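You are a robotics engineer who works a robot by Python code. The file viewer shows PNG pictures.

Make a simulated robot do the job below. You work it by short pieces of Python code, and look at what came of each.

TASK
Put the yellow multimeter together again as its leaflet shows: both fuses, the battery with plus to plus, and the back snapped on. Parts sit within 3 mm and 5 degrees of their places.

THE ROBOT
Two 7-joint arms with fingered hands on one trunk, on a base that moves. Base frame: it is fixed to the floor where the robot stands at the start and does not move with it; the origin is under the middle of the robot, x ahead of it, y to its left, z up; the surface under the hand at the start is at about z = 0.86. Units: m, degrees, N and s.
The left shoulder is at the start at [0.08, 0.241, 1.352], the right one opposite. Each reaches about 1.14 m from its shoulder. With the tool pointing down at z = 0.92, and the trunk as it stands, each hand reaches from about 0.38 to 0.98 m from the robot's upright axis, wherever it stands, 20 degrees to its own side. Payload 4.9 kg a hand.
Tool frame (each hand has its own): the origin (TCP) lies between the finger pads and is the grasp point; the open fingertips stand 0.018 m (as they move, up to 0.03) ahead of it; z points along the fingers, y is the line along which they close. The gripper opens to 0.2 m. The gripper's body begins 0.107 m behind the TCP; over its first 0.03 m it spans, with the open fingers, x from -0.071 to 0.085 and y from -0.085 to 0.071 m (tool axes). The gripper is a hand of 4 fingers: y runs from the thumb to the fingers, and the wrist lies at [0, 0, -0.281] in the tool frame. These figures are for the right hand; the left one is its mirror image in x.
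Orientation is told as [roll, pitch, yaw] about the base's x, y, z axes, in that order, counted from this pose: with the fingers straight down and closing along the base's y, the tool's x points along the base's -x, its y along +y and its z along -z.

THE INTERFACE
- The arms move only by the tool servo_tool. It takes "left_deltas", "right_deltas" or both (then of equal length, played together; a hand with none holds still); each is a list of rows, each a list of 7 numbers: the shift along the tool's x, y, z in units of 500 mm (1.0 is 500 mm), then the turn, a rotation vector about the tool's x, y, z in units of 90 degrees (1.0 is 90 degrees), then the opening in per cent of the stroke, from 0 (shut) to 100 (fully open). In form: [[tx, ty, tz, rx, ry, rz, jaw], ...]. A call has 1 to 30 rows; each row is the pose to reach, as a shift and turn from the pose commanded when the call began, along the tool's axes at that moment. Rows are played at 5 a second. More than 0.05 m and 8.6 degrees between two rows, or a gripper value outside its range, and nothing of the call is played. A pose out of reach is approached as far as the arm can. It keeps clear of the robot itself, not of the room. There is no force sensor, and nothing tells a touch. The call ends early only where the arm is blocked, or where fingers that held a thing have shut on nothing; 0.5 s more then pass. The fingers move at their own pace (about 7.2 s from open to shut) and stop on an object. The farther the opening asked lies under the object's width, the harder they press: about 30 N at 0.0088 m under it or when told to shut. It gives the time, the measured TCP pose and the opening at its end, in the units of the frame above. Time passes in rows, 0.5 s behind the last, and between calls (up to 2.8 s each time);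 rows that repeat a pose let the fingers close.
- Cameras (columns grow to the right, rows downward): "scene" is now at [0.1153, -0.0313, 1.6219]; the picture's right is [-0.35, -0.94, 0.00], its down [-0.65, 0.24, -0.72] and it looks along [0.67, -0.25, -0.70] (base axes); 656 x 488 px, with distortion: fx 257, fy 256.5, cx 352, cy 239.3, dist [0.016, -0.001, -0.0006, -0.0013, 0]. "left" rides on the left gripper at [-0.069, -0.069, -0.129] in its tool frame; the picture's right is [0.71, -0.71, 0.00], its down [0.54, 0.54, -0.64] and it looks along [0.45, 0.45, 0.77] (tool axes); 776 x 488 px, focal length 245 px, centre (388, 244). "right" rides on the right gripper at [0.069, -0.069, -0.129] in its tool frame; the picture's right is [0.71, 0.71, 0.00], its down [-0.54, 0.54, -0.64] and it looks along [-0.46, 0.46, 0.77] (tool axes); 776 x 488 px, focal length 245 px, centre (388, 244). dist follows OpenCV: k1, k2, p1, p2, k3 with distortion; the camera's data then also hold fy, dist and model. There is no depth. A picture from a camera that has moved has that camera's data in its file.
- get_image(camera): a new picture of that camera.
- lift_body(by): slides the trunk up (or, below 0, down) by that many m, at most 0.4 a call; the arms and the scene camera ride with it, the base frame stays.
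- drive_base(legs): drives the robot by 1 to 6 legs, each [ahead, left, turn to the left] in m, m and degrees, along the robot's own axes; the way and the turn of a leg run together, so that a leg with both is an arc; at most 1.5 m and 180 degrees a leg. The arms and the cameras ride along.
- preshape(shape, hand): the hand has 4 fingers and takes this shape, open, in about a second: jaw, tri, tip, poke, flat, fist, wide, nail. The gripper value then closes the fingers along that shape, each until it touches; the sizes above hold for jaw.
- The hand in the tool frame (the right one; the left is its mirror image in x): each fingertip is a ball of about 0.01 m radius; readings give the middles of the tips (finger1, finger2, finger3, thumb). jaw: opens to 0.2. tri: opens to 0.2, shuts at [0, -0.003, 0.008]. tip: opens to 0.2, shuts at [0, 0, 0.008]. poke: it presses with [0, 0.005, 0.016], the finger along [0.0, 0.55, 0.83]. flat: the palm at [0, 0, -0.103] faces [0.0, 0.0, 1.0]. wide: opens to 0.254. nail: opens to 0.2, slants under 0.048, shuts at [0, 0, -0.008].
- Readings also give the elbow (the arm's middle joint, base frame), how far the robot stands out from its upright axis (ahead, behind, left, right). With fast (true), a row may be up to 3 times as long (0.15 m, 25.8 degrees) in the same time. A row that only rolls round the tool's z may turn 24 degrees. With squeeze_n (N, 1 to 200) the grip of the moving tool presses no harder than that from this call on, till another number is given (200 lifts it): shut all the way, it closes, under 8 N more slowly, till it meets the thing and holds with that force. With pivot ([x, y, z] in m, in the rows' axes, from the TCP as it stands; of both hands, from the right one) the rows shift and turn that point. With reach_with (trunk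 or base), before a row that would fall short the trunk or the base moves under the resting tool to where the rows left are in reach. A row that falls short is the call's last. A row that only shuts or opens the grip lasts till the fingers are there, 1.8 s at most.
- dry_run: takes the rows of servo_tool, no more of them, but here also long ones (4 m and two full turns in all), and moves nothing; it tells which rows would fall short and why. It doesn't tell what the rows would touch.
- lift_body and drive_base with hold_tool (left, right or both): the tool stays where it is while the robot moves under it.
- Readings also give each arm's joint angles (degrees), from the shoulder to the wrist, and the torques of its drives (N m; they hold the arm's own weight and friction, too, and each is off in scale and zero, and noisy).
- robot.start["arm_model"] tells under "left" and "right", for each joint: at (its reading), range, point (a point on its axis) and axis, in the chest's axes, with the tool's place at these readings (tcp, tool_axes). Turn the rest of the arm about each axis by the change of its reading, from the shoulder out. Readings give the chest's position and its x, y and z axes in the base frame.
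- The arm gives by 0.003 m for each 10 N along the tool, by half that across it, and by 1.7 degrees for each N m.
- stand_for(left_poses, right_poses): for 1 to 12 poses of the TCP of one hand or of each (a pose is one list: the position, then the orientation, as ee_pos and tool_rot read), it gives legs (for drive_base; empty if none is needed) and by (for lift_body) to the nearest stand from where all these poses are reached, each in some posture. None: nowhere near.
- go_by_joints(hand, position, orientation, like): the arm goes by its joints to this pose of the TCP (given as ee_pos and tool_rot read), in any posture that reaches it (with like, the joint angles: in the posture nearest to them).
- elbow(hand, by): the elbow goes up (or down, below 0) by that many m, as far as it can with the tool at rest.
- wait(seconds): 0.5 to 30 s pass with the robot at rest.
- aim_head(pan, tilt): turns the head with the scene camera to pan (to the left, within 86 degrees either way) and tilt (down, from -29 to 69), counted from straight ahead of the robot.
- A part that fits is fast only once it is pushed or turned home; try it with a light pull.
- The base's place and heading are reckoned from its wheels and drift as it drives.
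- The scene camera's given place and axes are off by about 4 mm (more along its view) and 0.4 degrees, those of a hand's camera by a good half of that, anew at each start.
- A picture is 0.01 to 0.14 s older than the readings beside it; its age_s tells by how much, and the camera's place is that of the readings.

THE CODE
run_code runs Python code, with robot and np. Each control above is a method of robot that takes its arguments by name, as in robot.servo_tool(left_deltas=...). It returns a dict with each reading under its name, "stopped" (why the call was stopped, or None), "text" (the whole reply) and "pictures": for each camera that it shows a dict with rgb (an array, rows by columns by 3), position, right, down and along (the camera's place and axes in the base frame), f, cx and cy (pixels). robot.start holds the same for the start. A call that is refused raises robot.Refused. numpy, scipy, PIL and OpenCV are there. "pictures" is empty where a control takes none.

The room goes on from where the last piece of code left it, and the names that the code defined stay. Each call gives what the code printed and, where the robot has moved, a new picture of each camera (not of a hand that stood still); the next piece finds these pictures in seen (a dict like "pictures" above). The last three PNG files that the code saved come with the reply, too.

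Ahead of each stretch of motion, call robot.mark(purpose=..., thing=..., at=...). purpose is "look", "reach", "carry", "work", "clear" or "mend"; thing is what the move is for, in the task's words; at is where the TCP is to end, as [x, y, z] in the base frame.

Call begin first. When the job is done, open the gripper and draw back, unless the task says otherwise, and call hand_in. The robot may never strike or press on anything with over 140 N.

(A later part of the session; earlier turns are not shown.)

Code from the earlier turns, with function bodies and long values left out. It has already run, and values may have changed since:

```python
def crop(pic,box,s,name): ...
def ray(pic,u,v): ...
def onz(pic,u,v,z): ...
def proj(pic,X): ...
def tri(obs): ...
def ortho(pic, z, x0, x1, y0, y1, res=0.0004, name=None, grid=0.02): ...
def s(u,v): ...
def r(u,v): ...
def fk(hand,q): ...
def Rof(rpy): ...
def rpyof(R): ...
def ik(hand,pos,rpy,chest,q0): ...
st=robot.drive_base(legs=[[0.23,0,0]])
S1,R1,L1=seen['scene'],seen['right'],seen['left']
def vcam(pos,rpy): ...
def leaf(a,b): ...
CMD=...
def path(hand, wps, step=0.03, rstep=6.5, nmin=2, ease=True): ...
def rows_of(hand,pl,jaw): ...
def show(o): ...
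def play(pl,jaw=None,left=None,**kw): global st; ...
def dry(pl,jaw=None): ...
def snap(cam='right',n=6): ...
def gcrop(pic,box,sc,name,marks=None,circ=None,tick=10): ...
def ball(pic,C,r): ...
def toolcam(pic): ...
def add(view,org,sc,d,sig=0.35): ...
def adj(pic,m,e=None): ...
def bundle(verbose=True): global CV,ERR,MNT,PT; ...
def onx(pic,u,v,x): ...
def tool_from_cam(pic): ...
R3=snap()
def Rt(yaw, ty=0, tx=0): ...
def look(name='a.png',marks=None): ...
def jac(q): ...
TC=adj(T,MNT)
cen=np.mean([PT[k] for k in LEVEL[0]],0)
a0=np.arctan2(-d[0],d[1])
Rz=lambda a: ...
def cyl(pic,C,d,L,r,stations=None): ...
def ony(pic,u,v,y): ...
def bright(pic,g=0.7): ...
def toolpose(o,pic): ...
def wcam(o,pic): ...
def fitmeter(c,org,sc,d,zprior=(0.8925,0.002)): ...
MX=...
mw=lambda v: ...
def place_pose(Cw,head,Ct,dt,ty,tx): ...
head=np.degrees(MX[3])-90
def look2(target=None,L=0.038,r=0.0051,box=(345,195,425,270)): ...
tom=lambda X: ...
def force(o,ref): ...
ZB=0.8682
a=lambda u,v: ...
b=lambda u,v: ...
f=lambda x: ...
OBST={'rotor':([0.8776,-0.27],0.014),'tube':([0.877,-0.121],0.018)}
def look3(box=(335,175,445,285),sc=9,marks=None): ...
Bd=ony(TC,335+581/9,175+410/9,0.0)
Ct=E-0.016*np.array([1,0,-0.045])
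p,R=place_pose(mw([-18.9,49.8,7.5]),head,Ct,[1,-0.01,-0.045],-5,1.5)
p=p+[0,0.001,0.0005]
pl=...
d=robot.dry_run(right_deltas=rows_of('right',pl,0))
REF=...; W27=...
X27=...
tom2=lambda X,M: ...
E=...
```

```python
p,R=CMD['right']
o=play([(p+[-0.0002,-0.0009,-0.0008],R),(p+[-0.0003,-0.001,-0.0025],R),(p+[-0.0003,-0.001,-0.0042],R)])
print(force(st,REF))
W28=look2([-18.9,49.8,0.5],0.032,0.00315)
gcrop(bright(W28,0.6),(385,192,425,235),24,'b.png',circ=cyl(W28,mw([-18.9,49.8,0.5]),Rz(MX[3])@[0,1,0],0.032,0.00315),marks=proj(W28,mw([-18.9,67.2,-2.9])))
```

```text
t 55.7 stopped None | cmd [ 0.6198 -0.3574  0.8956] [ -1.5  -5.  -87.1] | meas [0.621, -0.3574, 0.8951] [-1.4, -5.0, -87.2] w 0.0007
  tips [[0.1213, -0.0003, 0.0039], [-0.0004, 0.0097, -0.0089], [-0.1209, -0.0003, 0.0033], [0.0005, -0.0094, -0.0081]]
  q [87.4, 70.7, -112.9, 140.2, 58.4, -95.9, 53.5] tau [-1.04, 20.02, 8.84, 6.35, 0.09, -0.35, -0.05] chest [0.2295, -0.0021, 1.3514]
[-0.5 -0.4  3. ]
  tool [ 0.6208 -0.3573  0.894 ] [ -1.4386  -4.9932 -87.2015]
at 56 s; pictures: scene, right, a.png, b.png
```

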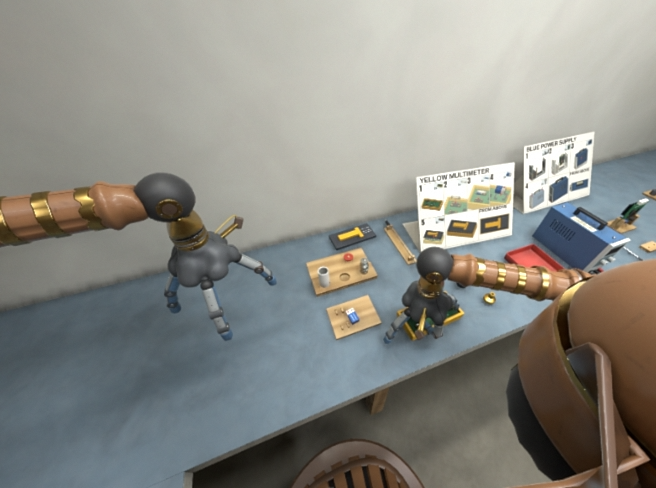

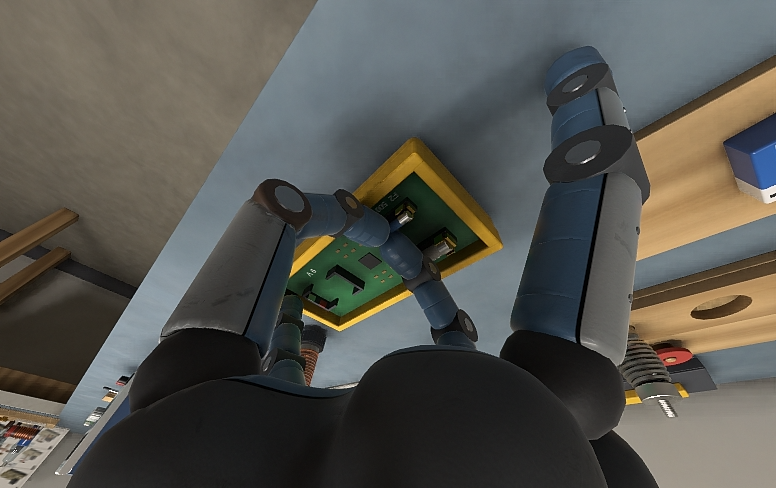

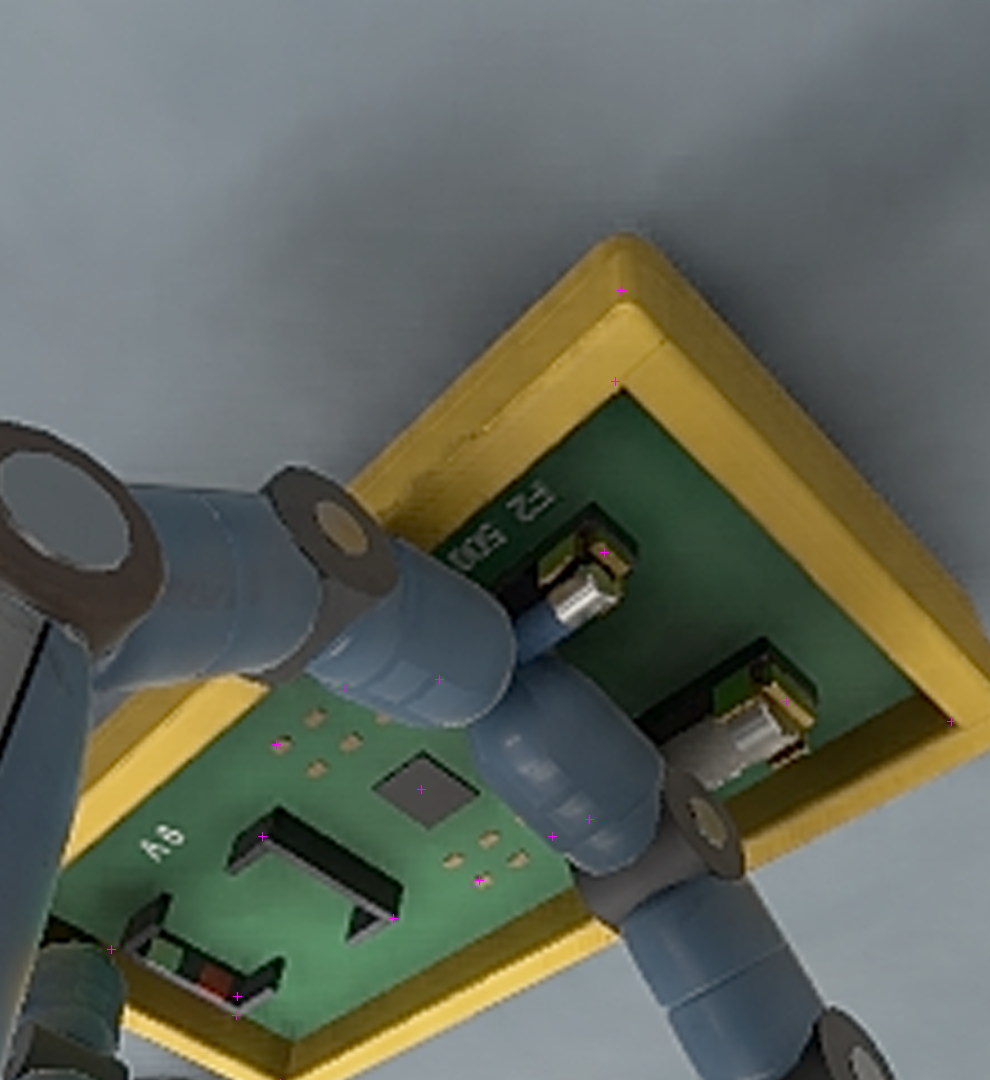

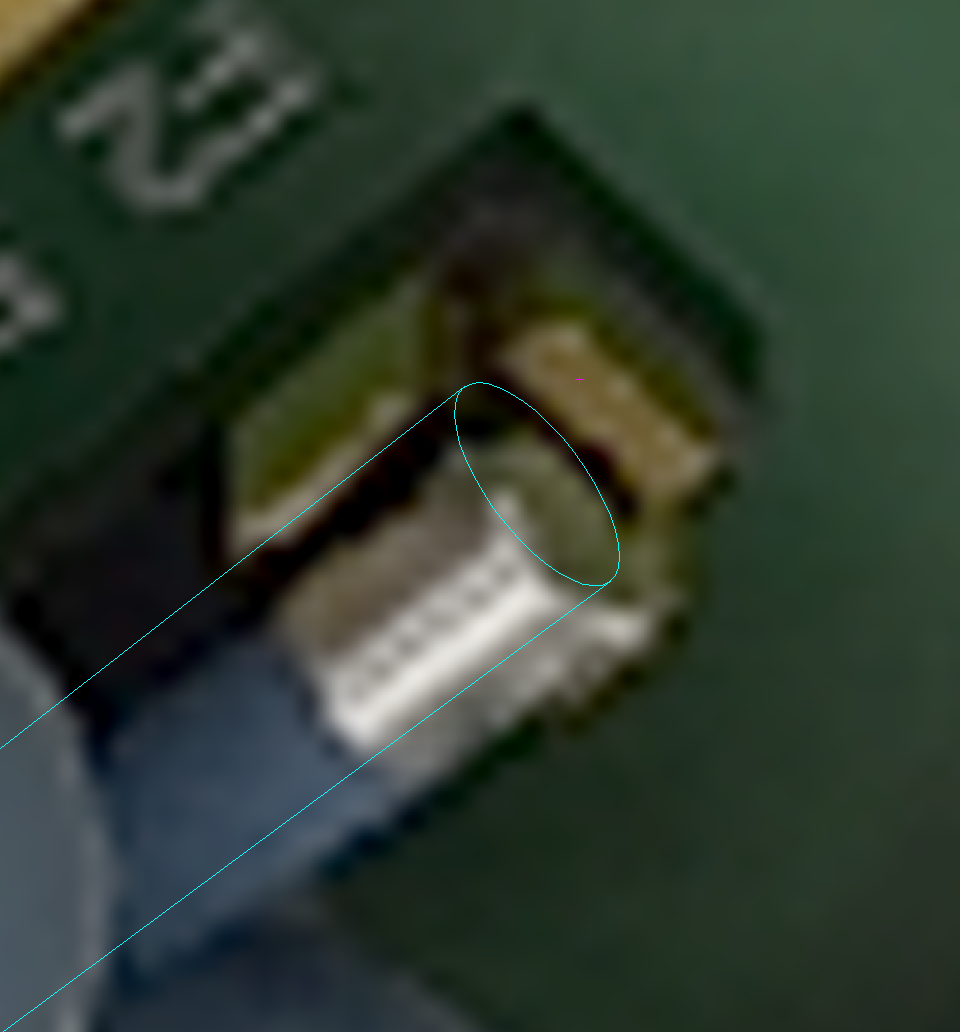

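```python
p,R=CMD['right']
robot.mark(purpose='work',thing='blue 500 mA fuse (press into clips F2)',at=[0.620,-0.352,0.891])
o=play([(p+[0,0.0003,0.0007],R),(p+[0,0.0003,0.0007],R),(p+[0,0.0003,0.005],R),(p+[0,0.003,0.0095],R),(p+[-0.0002,0.0056,0.0105],Rt(-86.6,-5.5,0.5))],[0,6.3,6.3,6.3,6.3])
REF=st
W29=look2([-18.9,49.8,1.3],0.032,0.00315)
```

```text
t 57.8 stopped None | cmd [ 0.6196 -0.3518  0.9061] [ -0.5  -5.5 -86.6] | meas [0.6192, -0.3515, 0.9052] [-0.4, -5.4, -86.8] w 0.0128
  tips [[0.1458, 0.0005, -0.0135], [0.0004, 0.0148, -0.0078], [-0.1453, 0.0, -0.0133], [0.0, -0.0156, -0.0082]]
  q [86.9, 70.9, -112.0, 141.9, 58.3, -96.8, 54.8] tau [-0.49, 20.88, 8.66, 6.43, 0.07, -0.45, -0.11] chest [0.2294, -0.0021, 1.3514]
  tool [ 0.6195 -0.3516  0.9048] [ -0.4314  -5.3769 -86.8667]
at 58 s; pictures: scene, right, a.png, b.png
```

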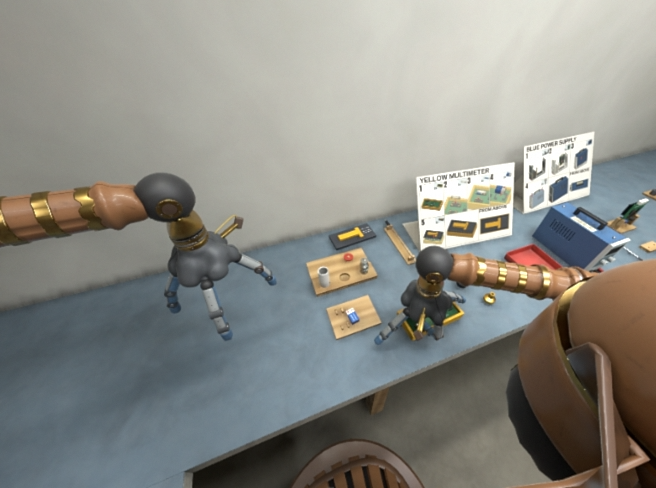

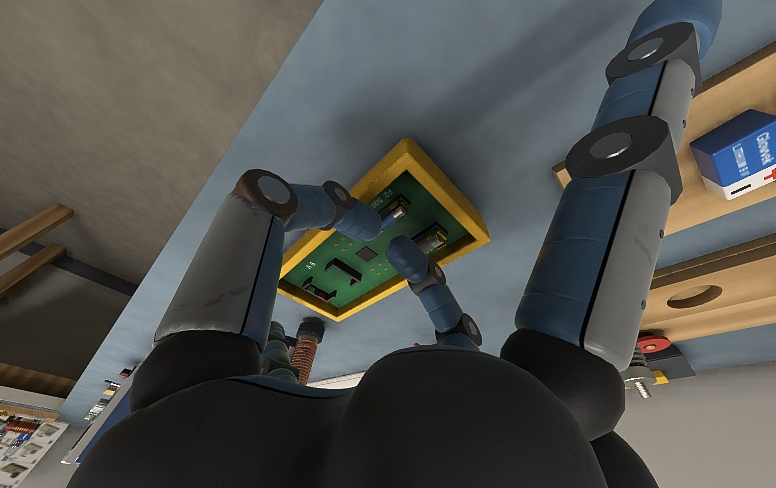

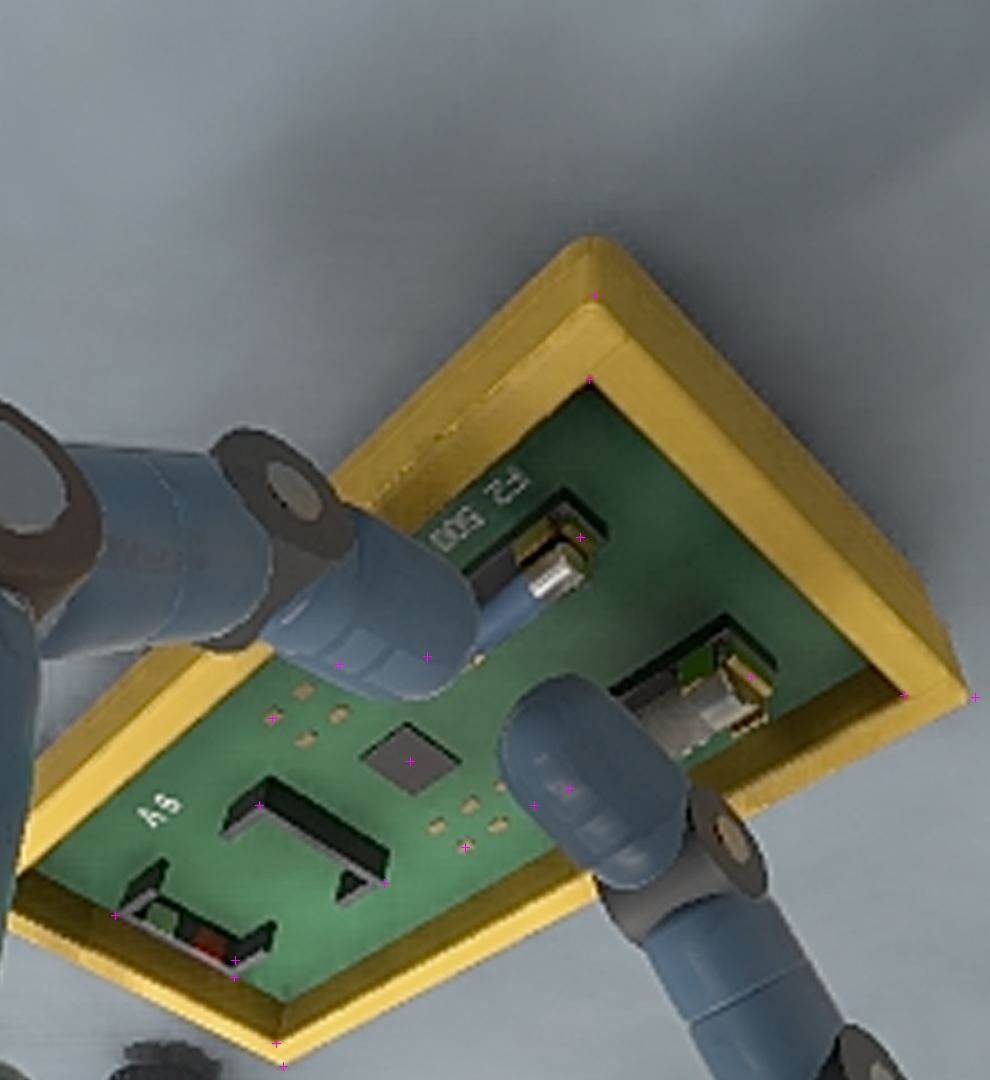

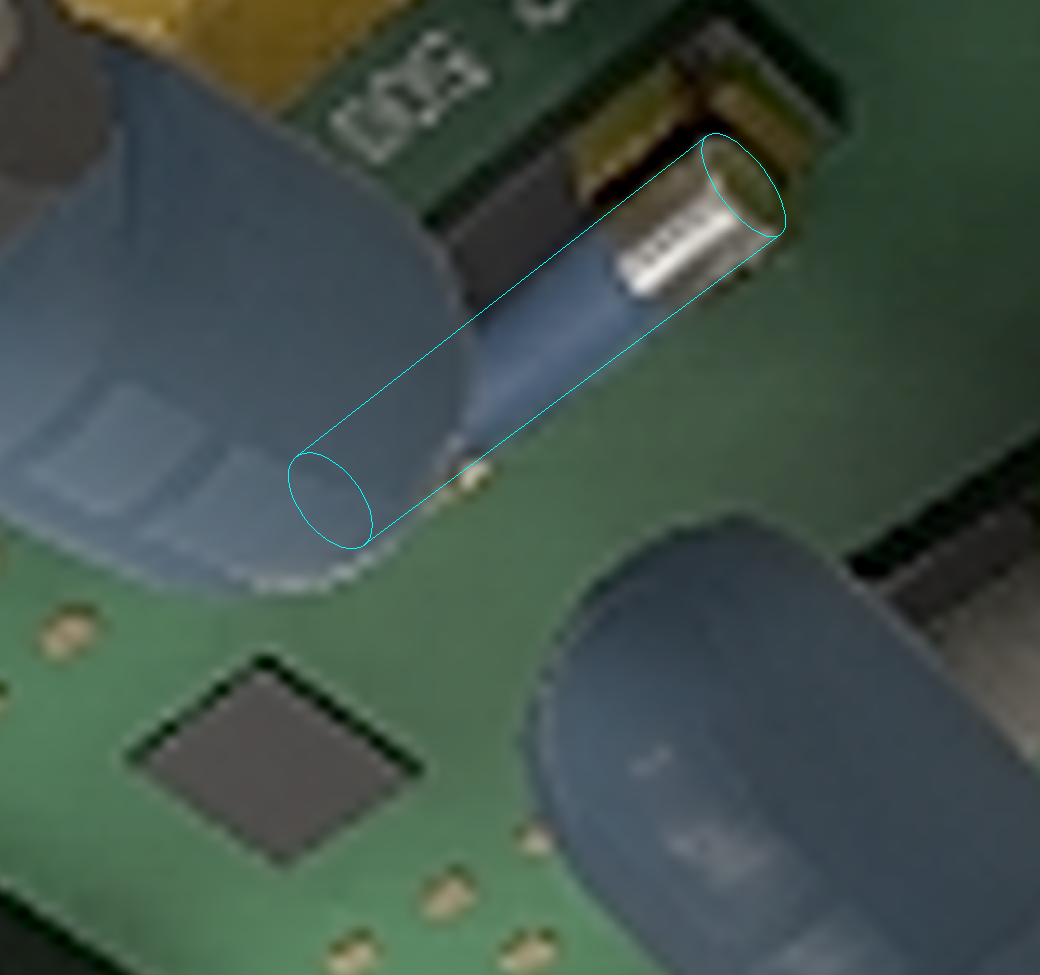

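```python
p,R=CMD['right'];p=p+[0.0003,-0.0004,0]
o=play([(p,R),(p,R)]+[(np.array([p[0],p[1]-0.0004,z]),R) for z in (0.903,0.8995,0.896,0.893,0.8905,0.8885,0.8875)],0,squeeze_n=20)
print(force(st,REF))
W30=look2([-18.9,49.8,-2.9],0.032,0.00315)
```

```text
t 60.5 stopped None | cmd [ 0.6199 -0.3526  0.8875] [ -0.5  -5.5 -86.6] | meas [0.6202, -0.3531, 0.8915] [-0.1, -5.4, -86.7] w 0.0001
  tips [[0.1356, -0.0005, -0.0041], [0.0003, 0.0078, -0.0079], [-0.1354, 0.0003, -0.0038], [0.0004, -0.0065, -0.0097]]
  q [87.1, 70.7, -113.9, 140.6, 56.5, -95.0, 54.1] tau [-0.26, 18.11, 4.71, 3.67, 0.38, -0.06, -0.19] chest [0.2297, -0.0027, 1.3515]
[-0.1 -0.6 14.6]
  tool [ 0.6201 -0.3529  0.8915] [ -0.1042  -5.355  -86.8062]
at 61 s; pictures: scene, right, a.png, b.png
```

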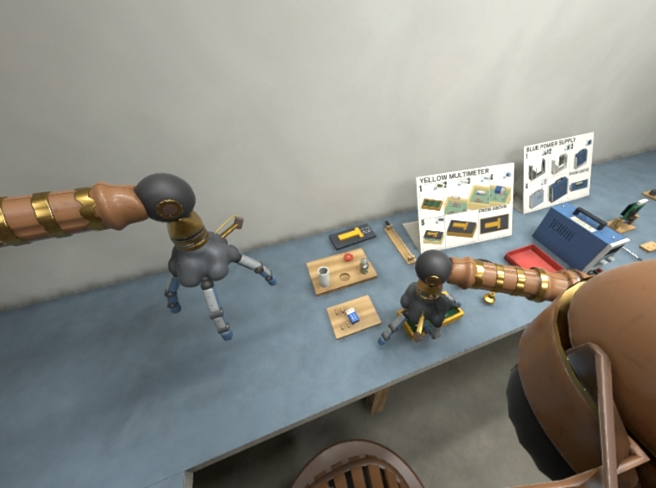

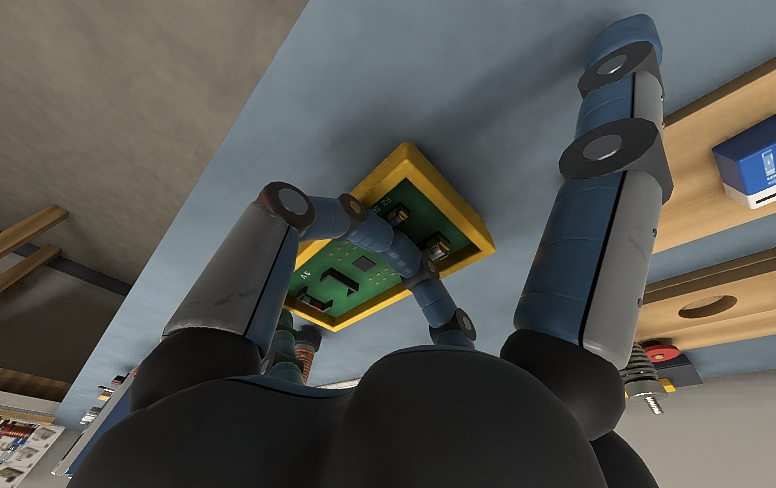

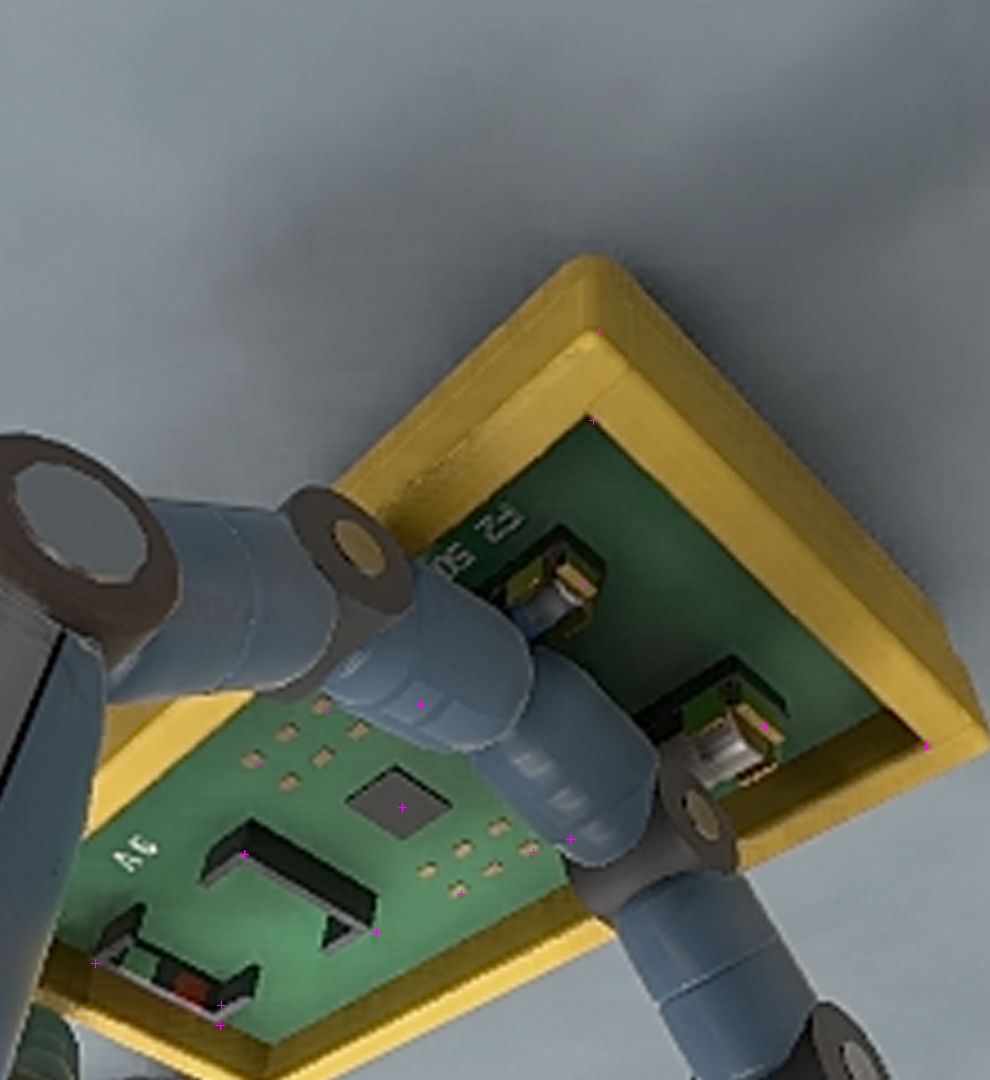

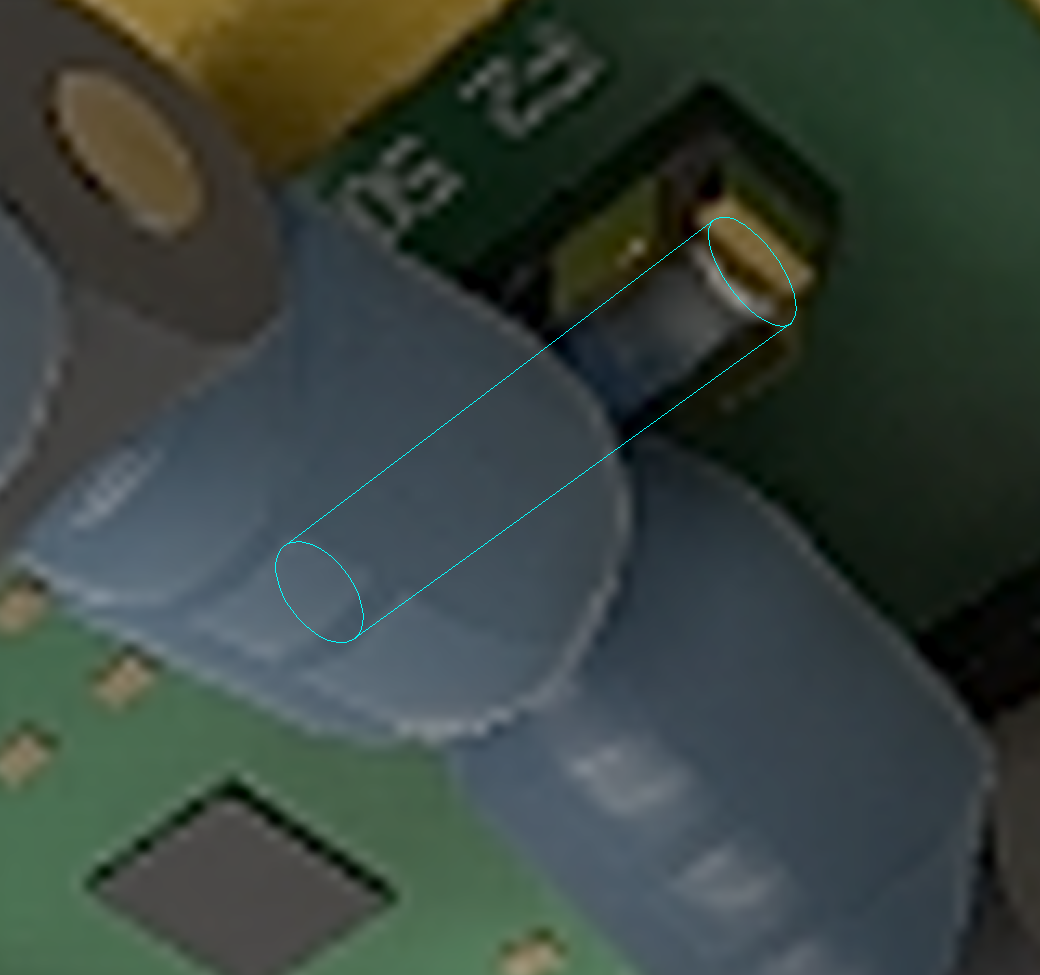

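```python
gcrop(bright(R3,0.55),(35,50,190,155),8,'a.png')
gcrop(bright(R1,0.55),(378,45,448,122),13,'b.png')
gcrop(bright(W29,0.55),(295,250,370,308),15,'c.png')
```

```text
at 61 s; pictures: a.png, b.png, c.png
```

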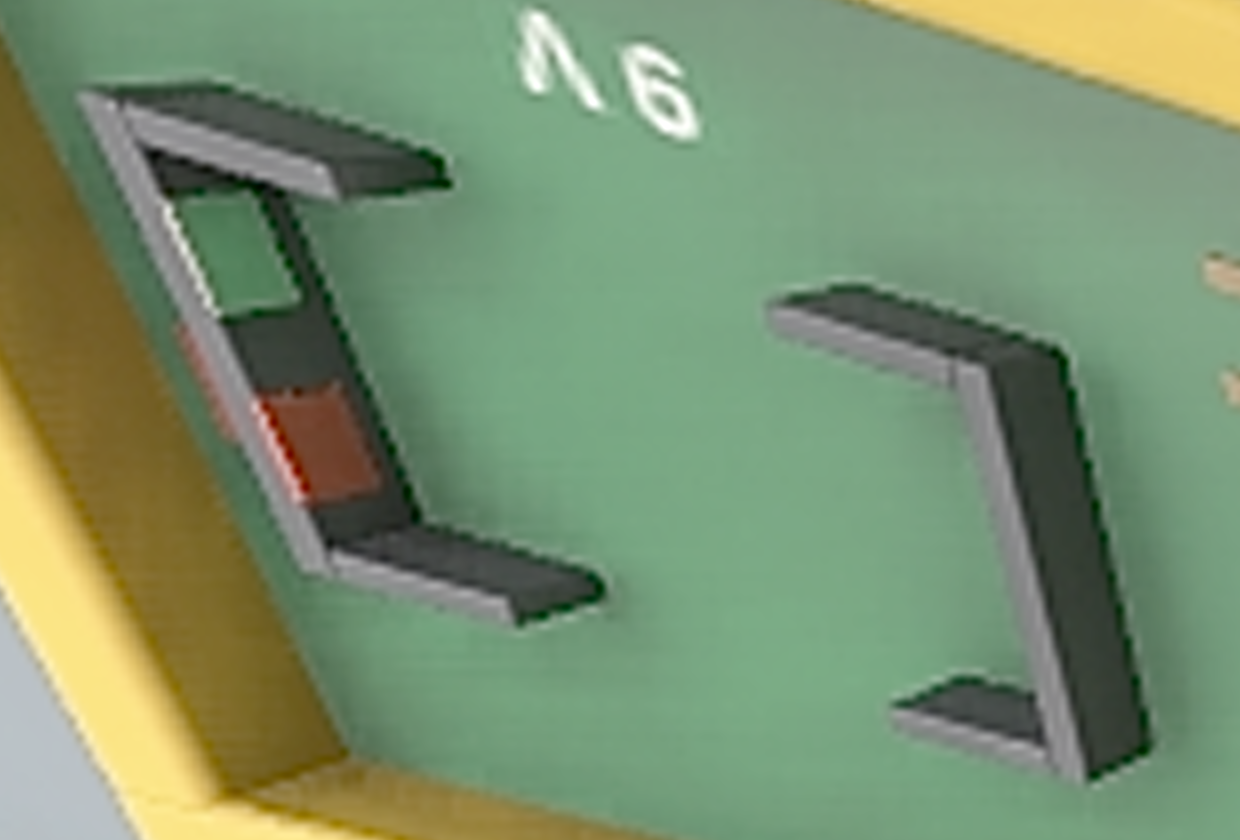

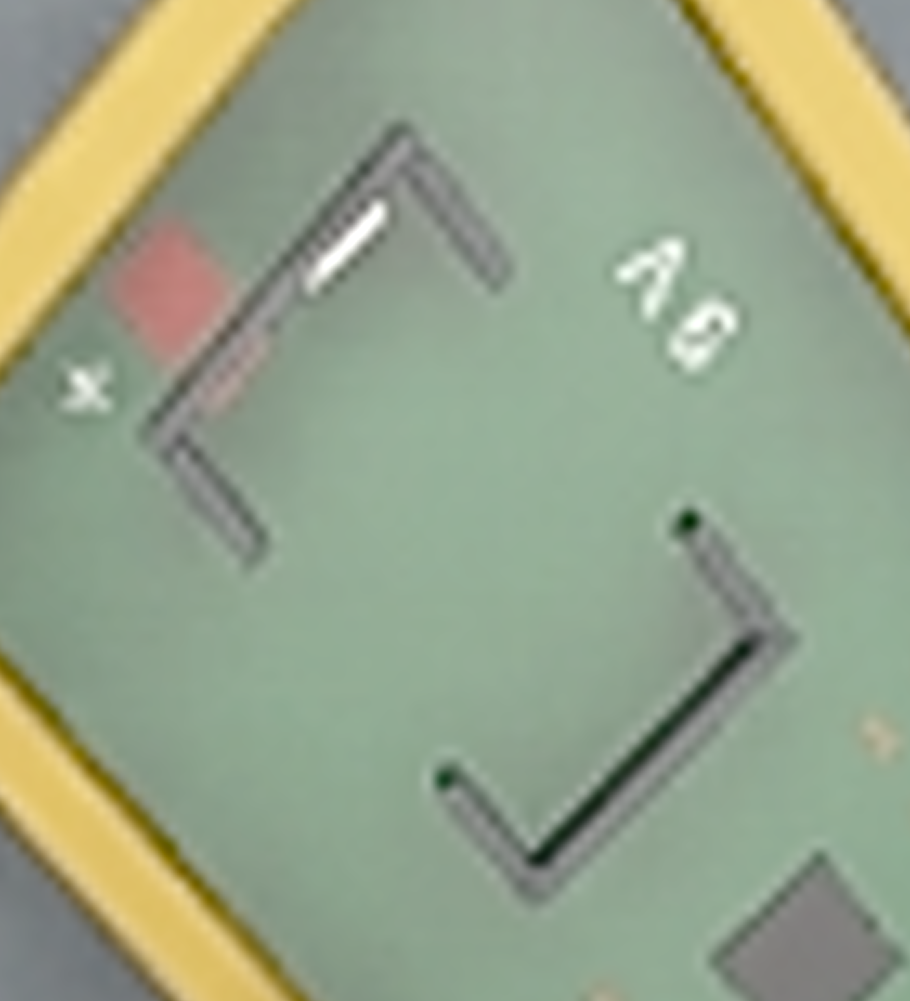

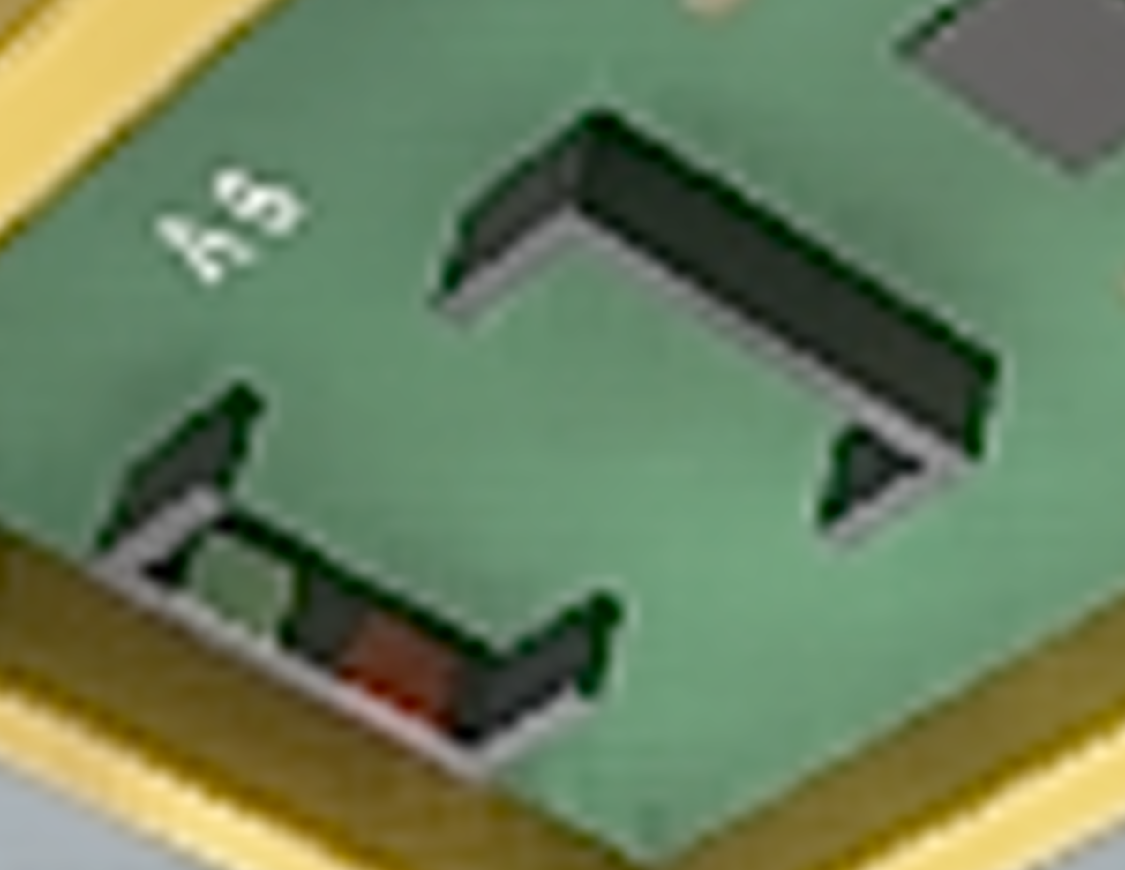

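```python
c=CV['R3'];old=lambda X:(Rz(a0).T@(X-cen)*1000).round(1)
for nm,(u,v) in dict(outA=(80,93),inA=(138,140),armA_in=(340,201),armA_out=(327,166),outB=(308,571),inB=(326,545),armB_in=(508,599),armB_out=(519,626),outC=(984,368),inC=(962,391),armC_in=(772,326),outD=(1089,786),inD=(1047,742),armD_in=(890,708)).items():
    print(nm,old(onz(c,35+u/8,50+v/8,cen[2]-0.0024)))
p,R=CMD['right']
robot.mark(purpose='clear',thing='blue 500 mA fuse',at=[0.628,-0.335,0.94])
o=play([(p+[0,0,0.005],R),(p+[0,0,0.013],R),(p+[0.001,0.002,0.027],R),(p+[0.004,0.008,0.042],Rt(-84,-4)),(p+[0.008,0.017,0.053],Rt(-79,-3))],[0,0,20,20,20])
robot.mark(purpose='reach',thing='9 V battery',at=[0.7228,-0.1671,0.889])
robot.preshape(shape='tip',hand='right')
pl=path('right',[([0.675,-0.20,0.945],Rt(-12)),([0.715,-0.169,0.93],Rt(2)),([0.7228,-0.1671,0.916],Rt(2.5))],step=0.02,rstep=6.5)
for k,(c_,r_) in OBST.items(): print(k,min(np.linalg.norm((p_+R_@[-0.146,0,-0.013])[:2]-c_)-r_-0.011 for p_,R_ in pl))
o=play(pl,20);REF=st
W31=look3(box=(320,150,460,280),sc=7)
ortho(W31,ZB+0.0175,0.685,0.765,-0.21,-0.12,0.0001,'b.png',0.01);
S31=snap('scene',8);gcrop(S31,(390,285,475,345),12,'c.png')
```

```text
outA [-15.3 -73.8  -2.4]
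inA [-13.3 -71.5  -2.4]
armA_in [-13.4 -59.9  -2.4]
armA_out [-15.5 -59.8  -2.4]
outB [ 15.9 -73.5  -2.4]
inB [ 13.3 -71.3  -2.4]
armB_in [ 13.6 -59.6  -2.4]
armB_out [ 15.7 -59.6  -2.4]
outC [-15.5 -19.8  -2.4]
inC [-13.4 -21.8  -2.4]
armC_in [-13.9 -33.7  -2.4]
outD [ 16.1 -19.7  -2.4]
inD [ 13.1 -22.2  -2.4]
armD_in [ 13.9 -33.6  -2.4]
t 62.1 stopped None | cmd [ 0.6279 -0.3356  0.9405] [  0.  -3. -79.] | meas [0.6299, -0.3373, 0.9387] [-0.1, -2.8, -79.1] w 0.0384
  tips [[0.1455, 0.0007, -0.013], [-0.0004, 0.0302, -0.0083], [-0.1464, -0.0001, -0.0133], [0.0002, -0.0286, -0.0078]]
  q [85.2, 73.0, -106.7, 143.2, 64.6, -96.1, 48.7] tau [0.1, 20.38, 9.16, 5.61, 0.07, -0.24, -0.11] chest [0.2309, -0.0015, 1.3518]
rotor 0.043610197736684786
tube 0.01159723954364851
t 67.2 stopped None | cmd [ 0.7228 -0.1671  0.916 ] [0.  0.  2.5] | meas [0.7257, -0.1681, 0.914] [-0.1, 0.2, 2.2] w 0.0409
  tips [[0.1436, 0.0005, -0.0111], [0.0006, 0.0294, 0.0075], [-0.14, 0.0, -0.0087], [0.0002, -0.0301, 0.0078]]
  q [52.5, 77.4, -106.0, 128.5, 70.1, -85.9, -13.7] tau [-0.05, 24.04, 11.23, 4.84, 0.11, -0.22, -0.1] chest [0.2324, -0.0015, 1.3507]
  tool [ 0.725  -0.1685  0.9139] [-0.1513  0.2386  2.1492]
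at 67 s; pictures: scene, right, a.png, b.png, c.png
```

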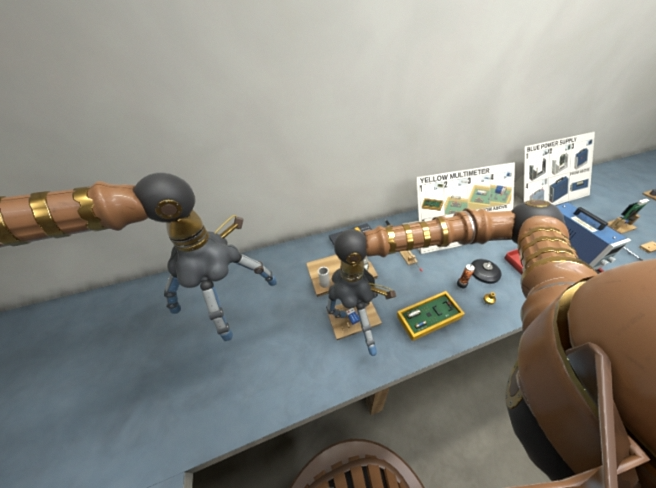

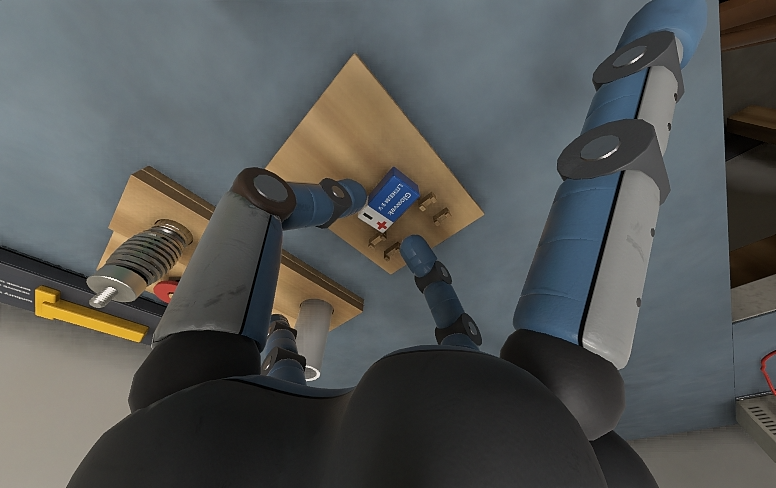

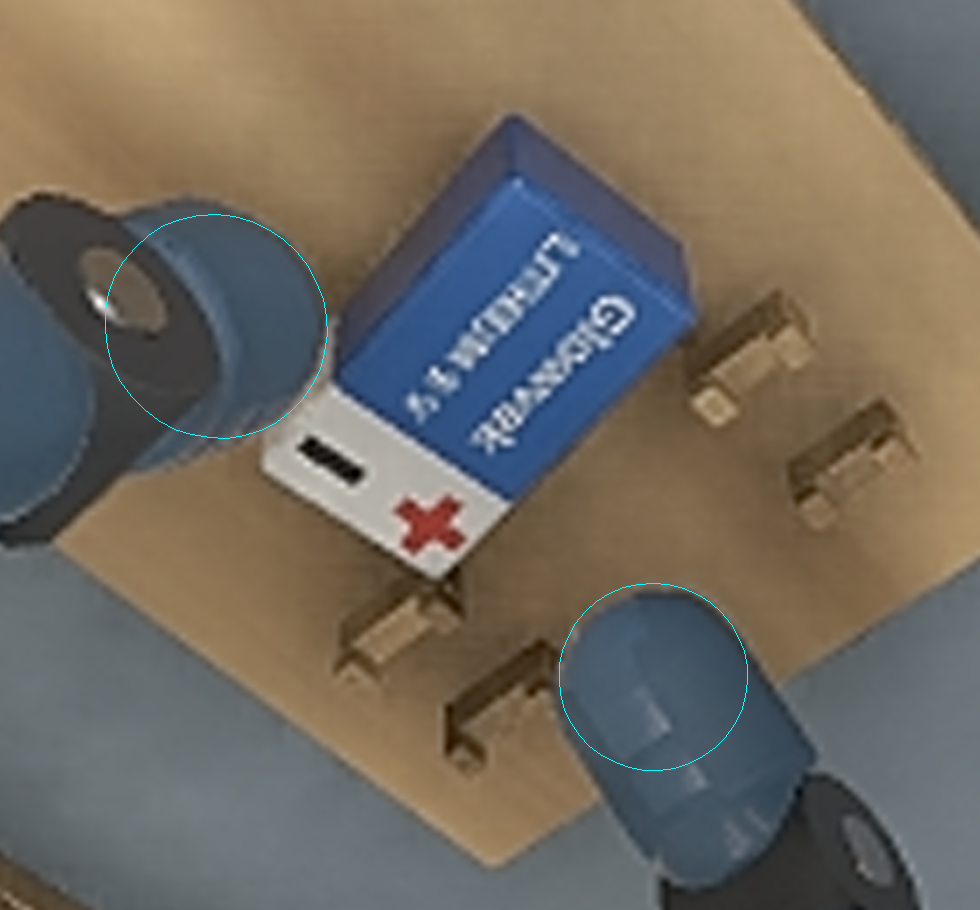

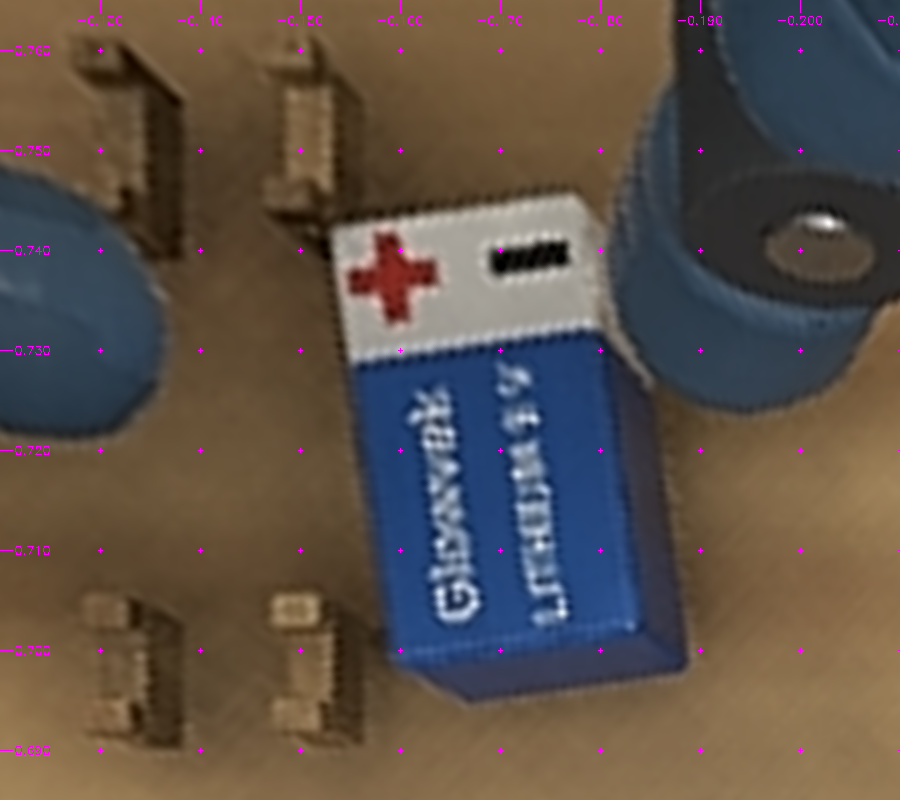

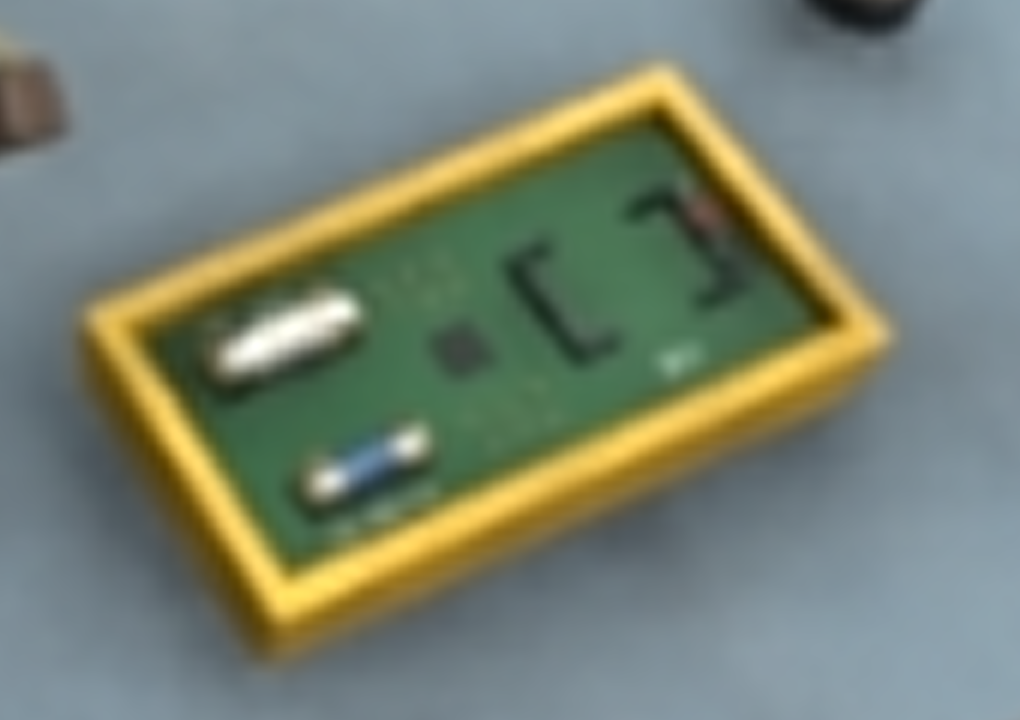

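```python
pl=path('right',[([0.7224,-0.1677,0.8893],Rt(5))],nmin=5)
o=play(pl,18)
print(force(st,REF))
W32=look3(box=(320,150,460,280),sc=7)
ortho(W32,ZB+0.0175,0.685,0.765,-0.21,-0.12,0.0001,'b.png',0.01);
```

```text
t 68.7 stopped None | cmd [ 0.7224 -0.1677  0.8893] [0. 0. 5.] | meas [0.7232, -0.1687, 0.8879] [0.2, 0.1, 4.9] w 0.0363
  tips [[0.1398, -0.0004, -0.0079], [0.0003, 0.0279, 0.0084], [-0.1461, -0.0001, -0.0134], [0.0001, -0.0283, 0.0072]]
  q [52.9, 76.0, -108.9, 127.4, 67.1, -84.0, -16.6] tau [-1.14, 22.71, 11.24, 4.63, 0.19, -0.16, -0.09] chest [0.2321, -0.0016, 1.3508]
[ 0.1 -1.2  1.6]
  tool [ 0.7229 -0.169   0.8875] [0.1303 0.0698 4.7761]
at 69 s; pictures: scene, right, a.png, b.png
```

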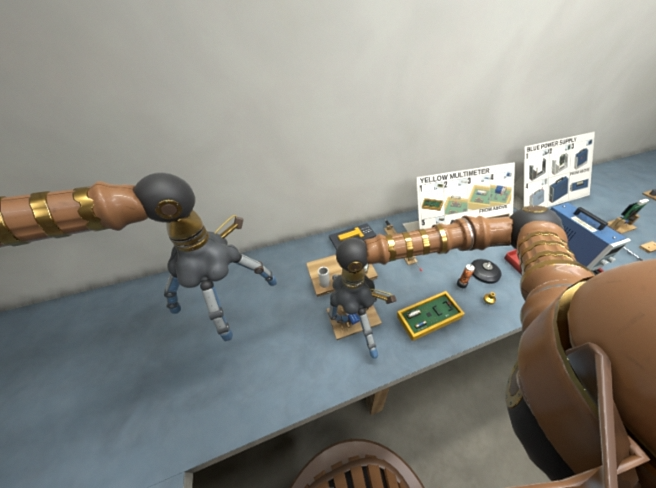

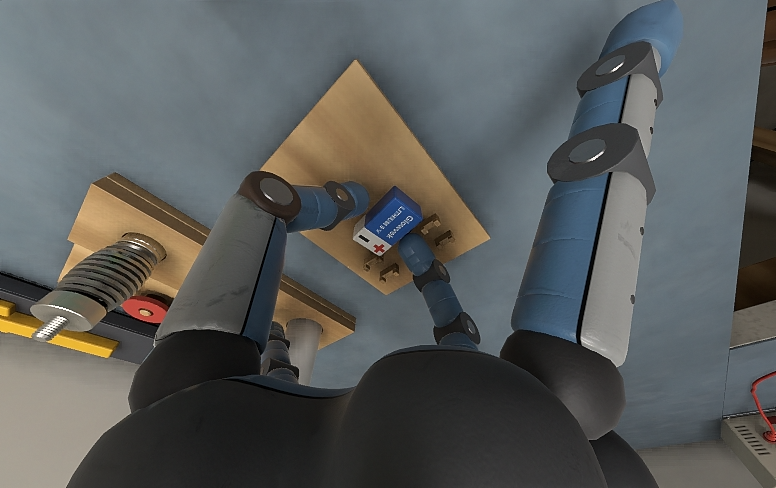

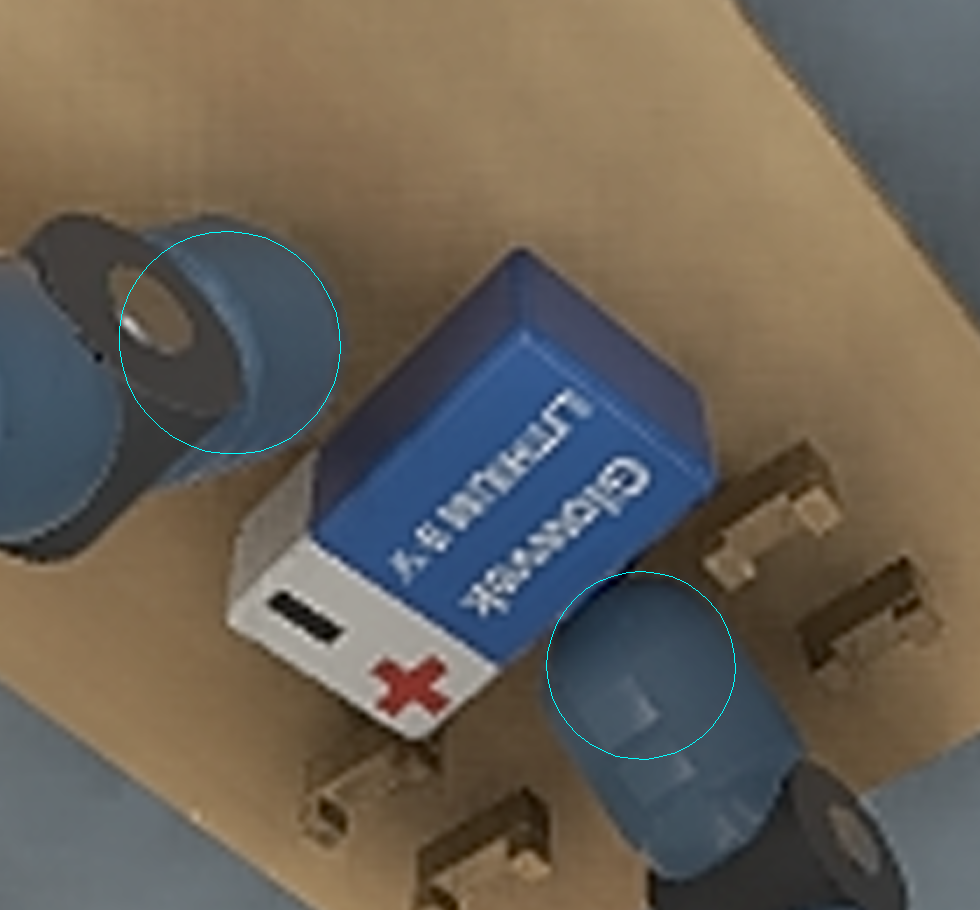

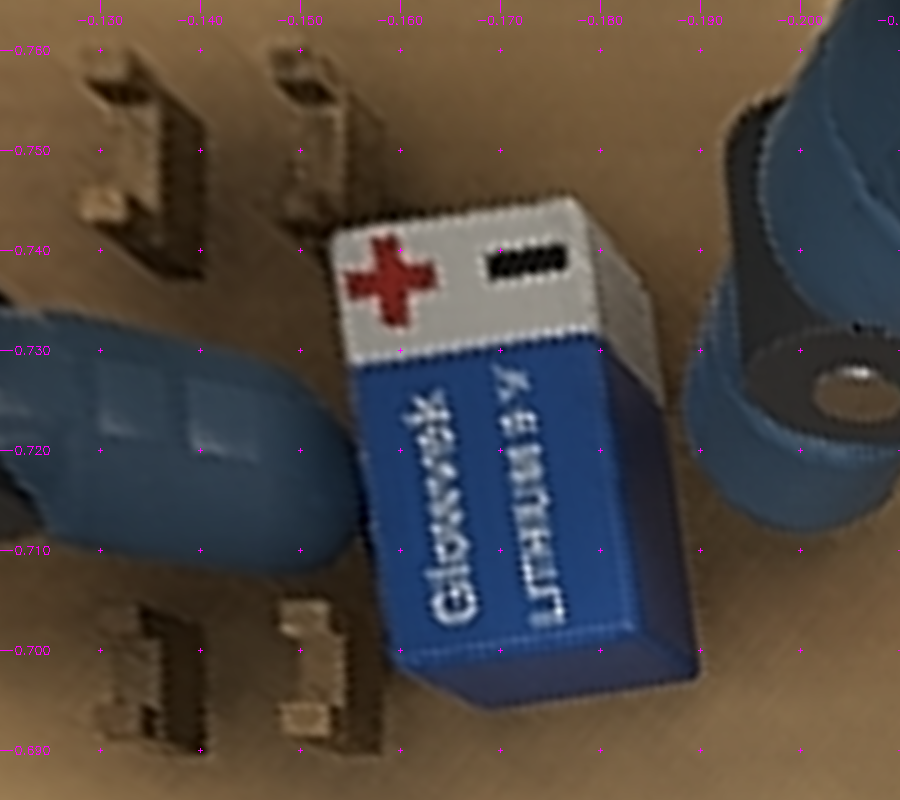

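```python
p,R=CMD['right'];p=p+[0,0.0005,0.0005];R=Rt(6,1.5)
o=play([(p,R),(p,R),(p,R)],[18,0,0],squeeze_n=15)
robot.mark(purpose='carry',thing='9 V battery',at=[*mw([0,-46.8,0])[:2].round(4),0.902])
o=play([(p+[0,0,0.005],R),(p+[-0.001,0,0.014],R),(p+[-0.004,-0.001,0.025],Rt(4,1.5))])
W33=look3(box=(320,150,460,280),sc=7)
```

```text
t 70.7 stopped None | cmd [ 0.7224 -0.1672  0.8898] [0.  1.5 6. ] | meas [0.7245, -0.1677, 0.891] [0.0, 1.1, 6.0] w 0.0229
  tips [[0.1269, 0.0004, 0.0019], [-0.0004, 0.0217, 0.0079], [-0.1266, 0.0005, 0.0004], [0.0002, -0.019, 0.0066]]
  q [52.3, 76.2, -108.5, 126.6, 68.7, -84.2, -18.4] tau [-0.12, 23.57, 9.98, 5.42, 0.65, -0.37, -0.08] chest [0.2323, -0.0014, 1.3508]
t 71.9 stopped None | cmd [ 0.7184 -0.1682  0.9148] [0.  1.5 4. ] | meas [0.7205, -0.1698, 0.9123] [0.2, 1.3, 4.3] w 0.0213
  tips [[0.1269, 0.0004, 0.0019], [-0.0004, 0.0217, 0.0079], [-0.1144, -0.0002, 0.0063], [0.0002, -0.0187, 0.0079]]
  q [52.7, 77.6, -106.5, 128.4, 71.3, -85.3, -15.9] tau [-0.98, 23.64, 11.43, 4.57, 0.29, -0.31, -0.16] chest [0.2322, -0.0016, 1.3508]
  tool [ 0.7201 -0.1693  0.9117] [0.2046 1.3148 4.1949]
at 72 s; pictures: scene, right, a.png
```

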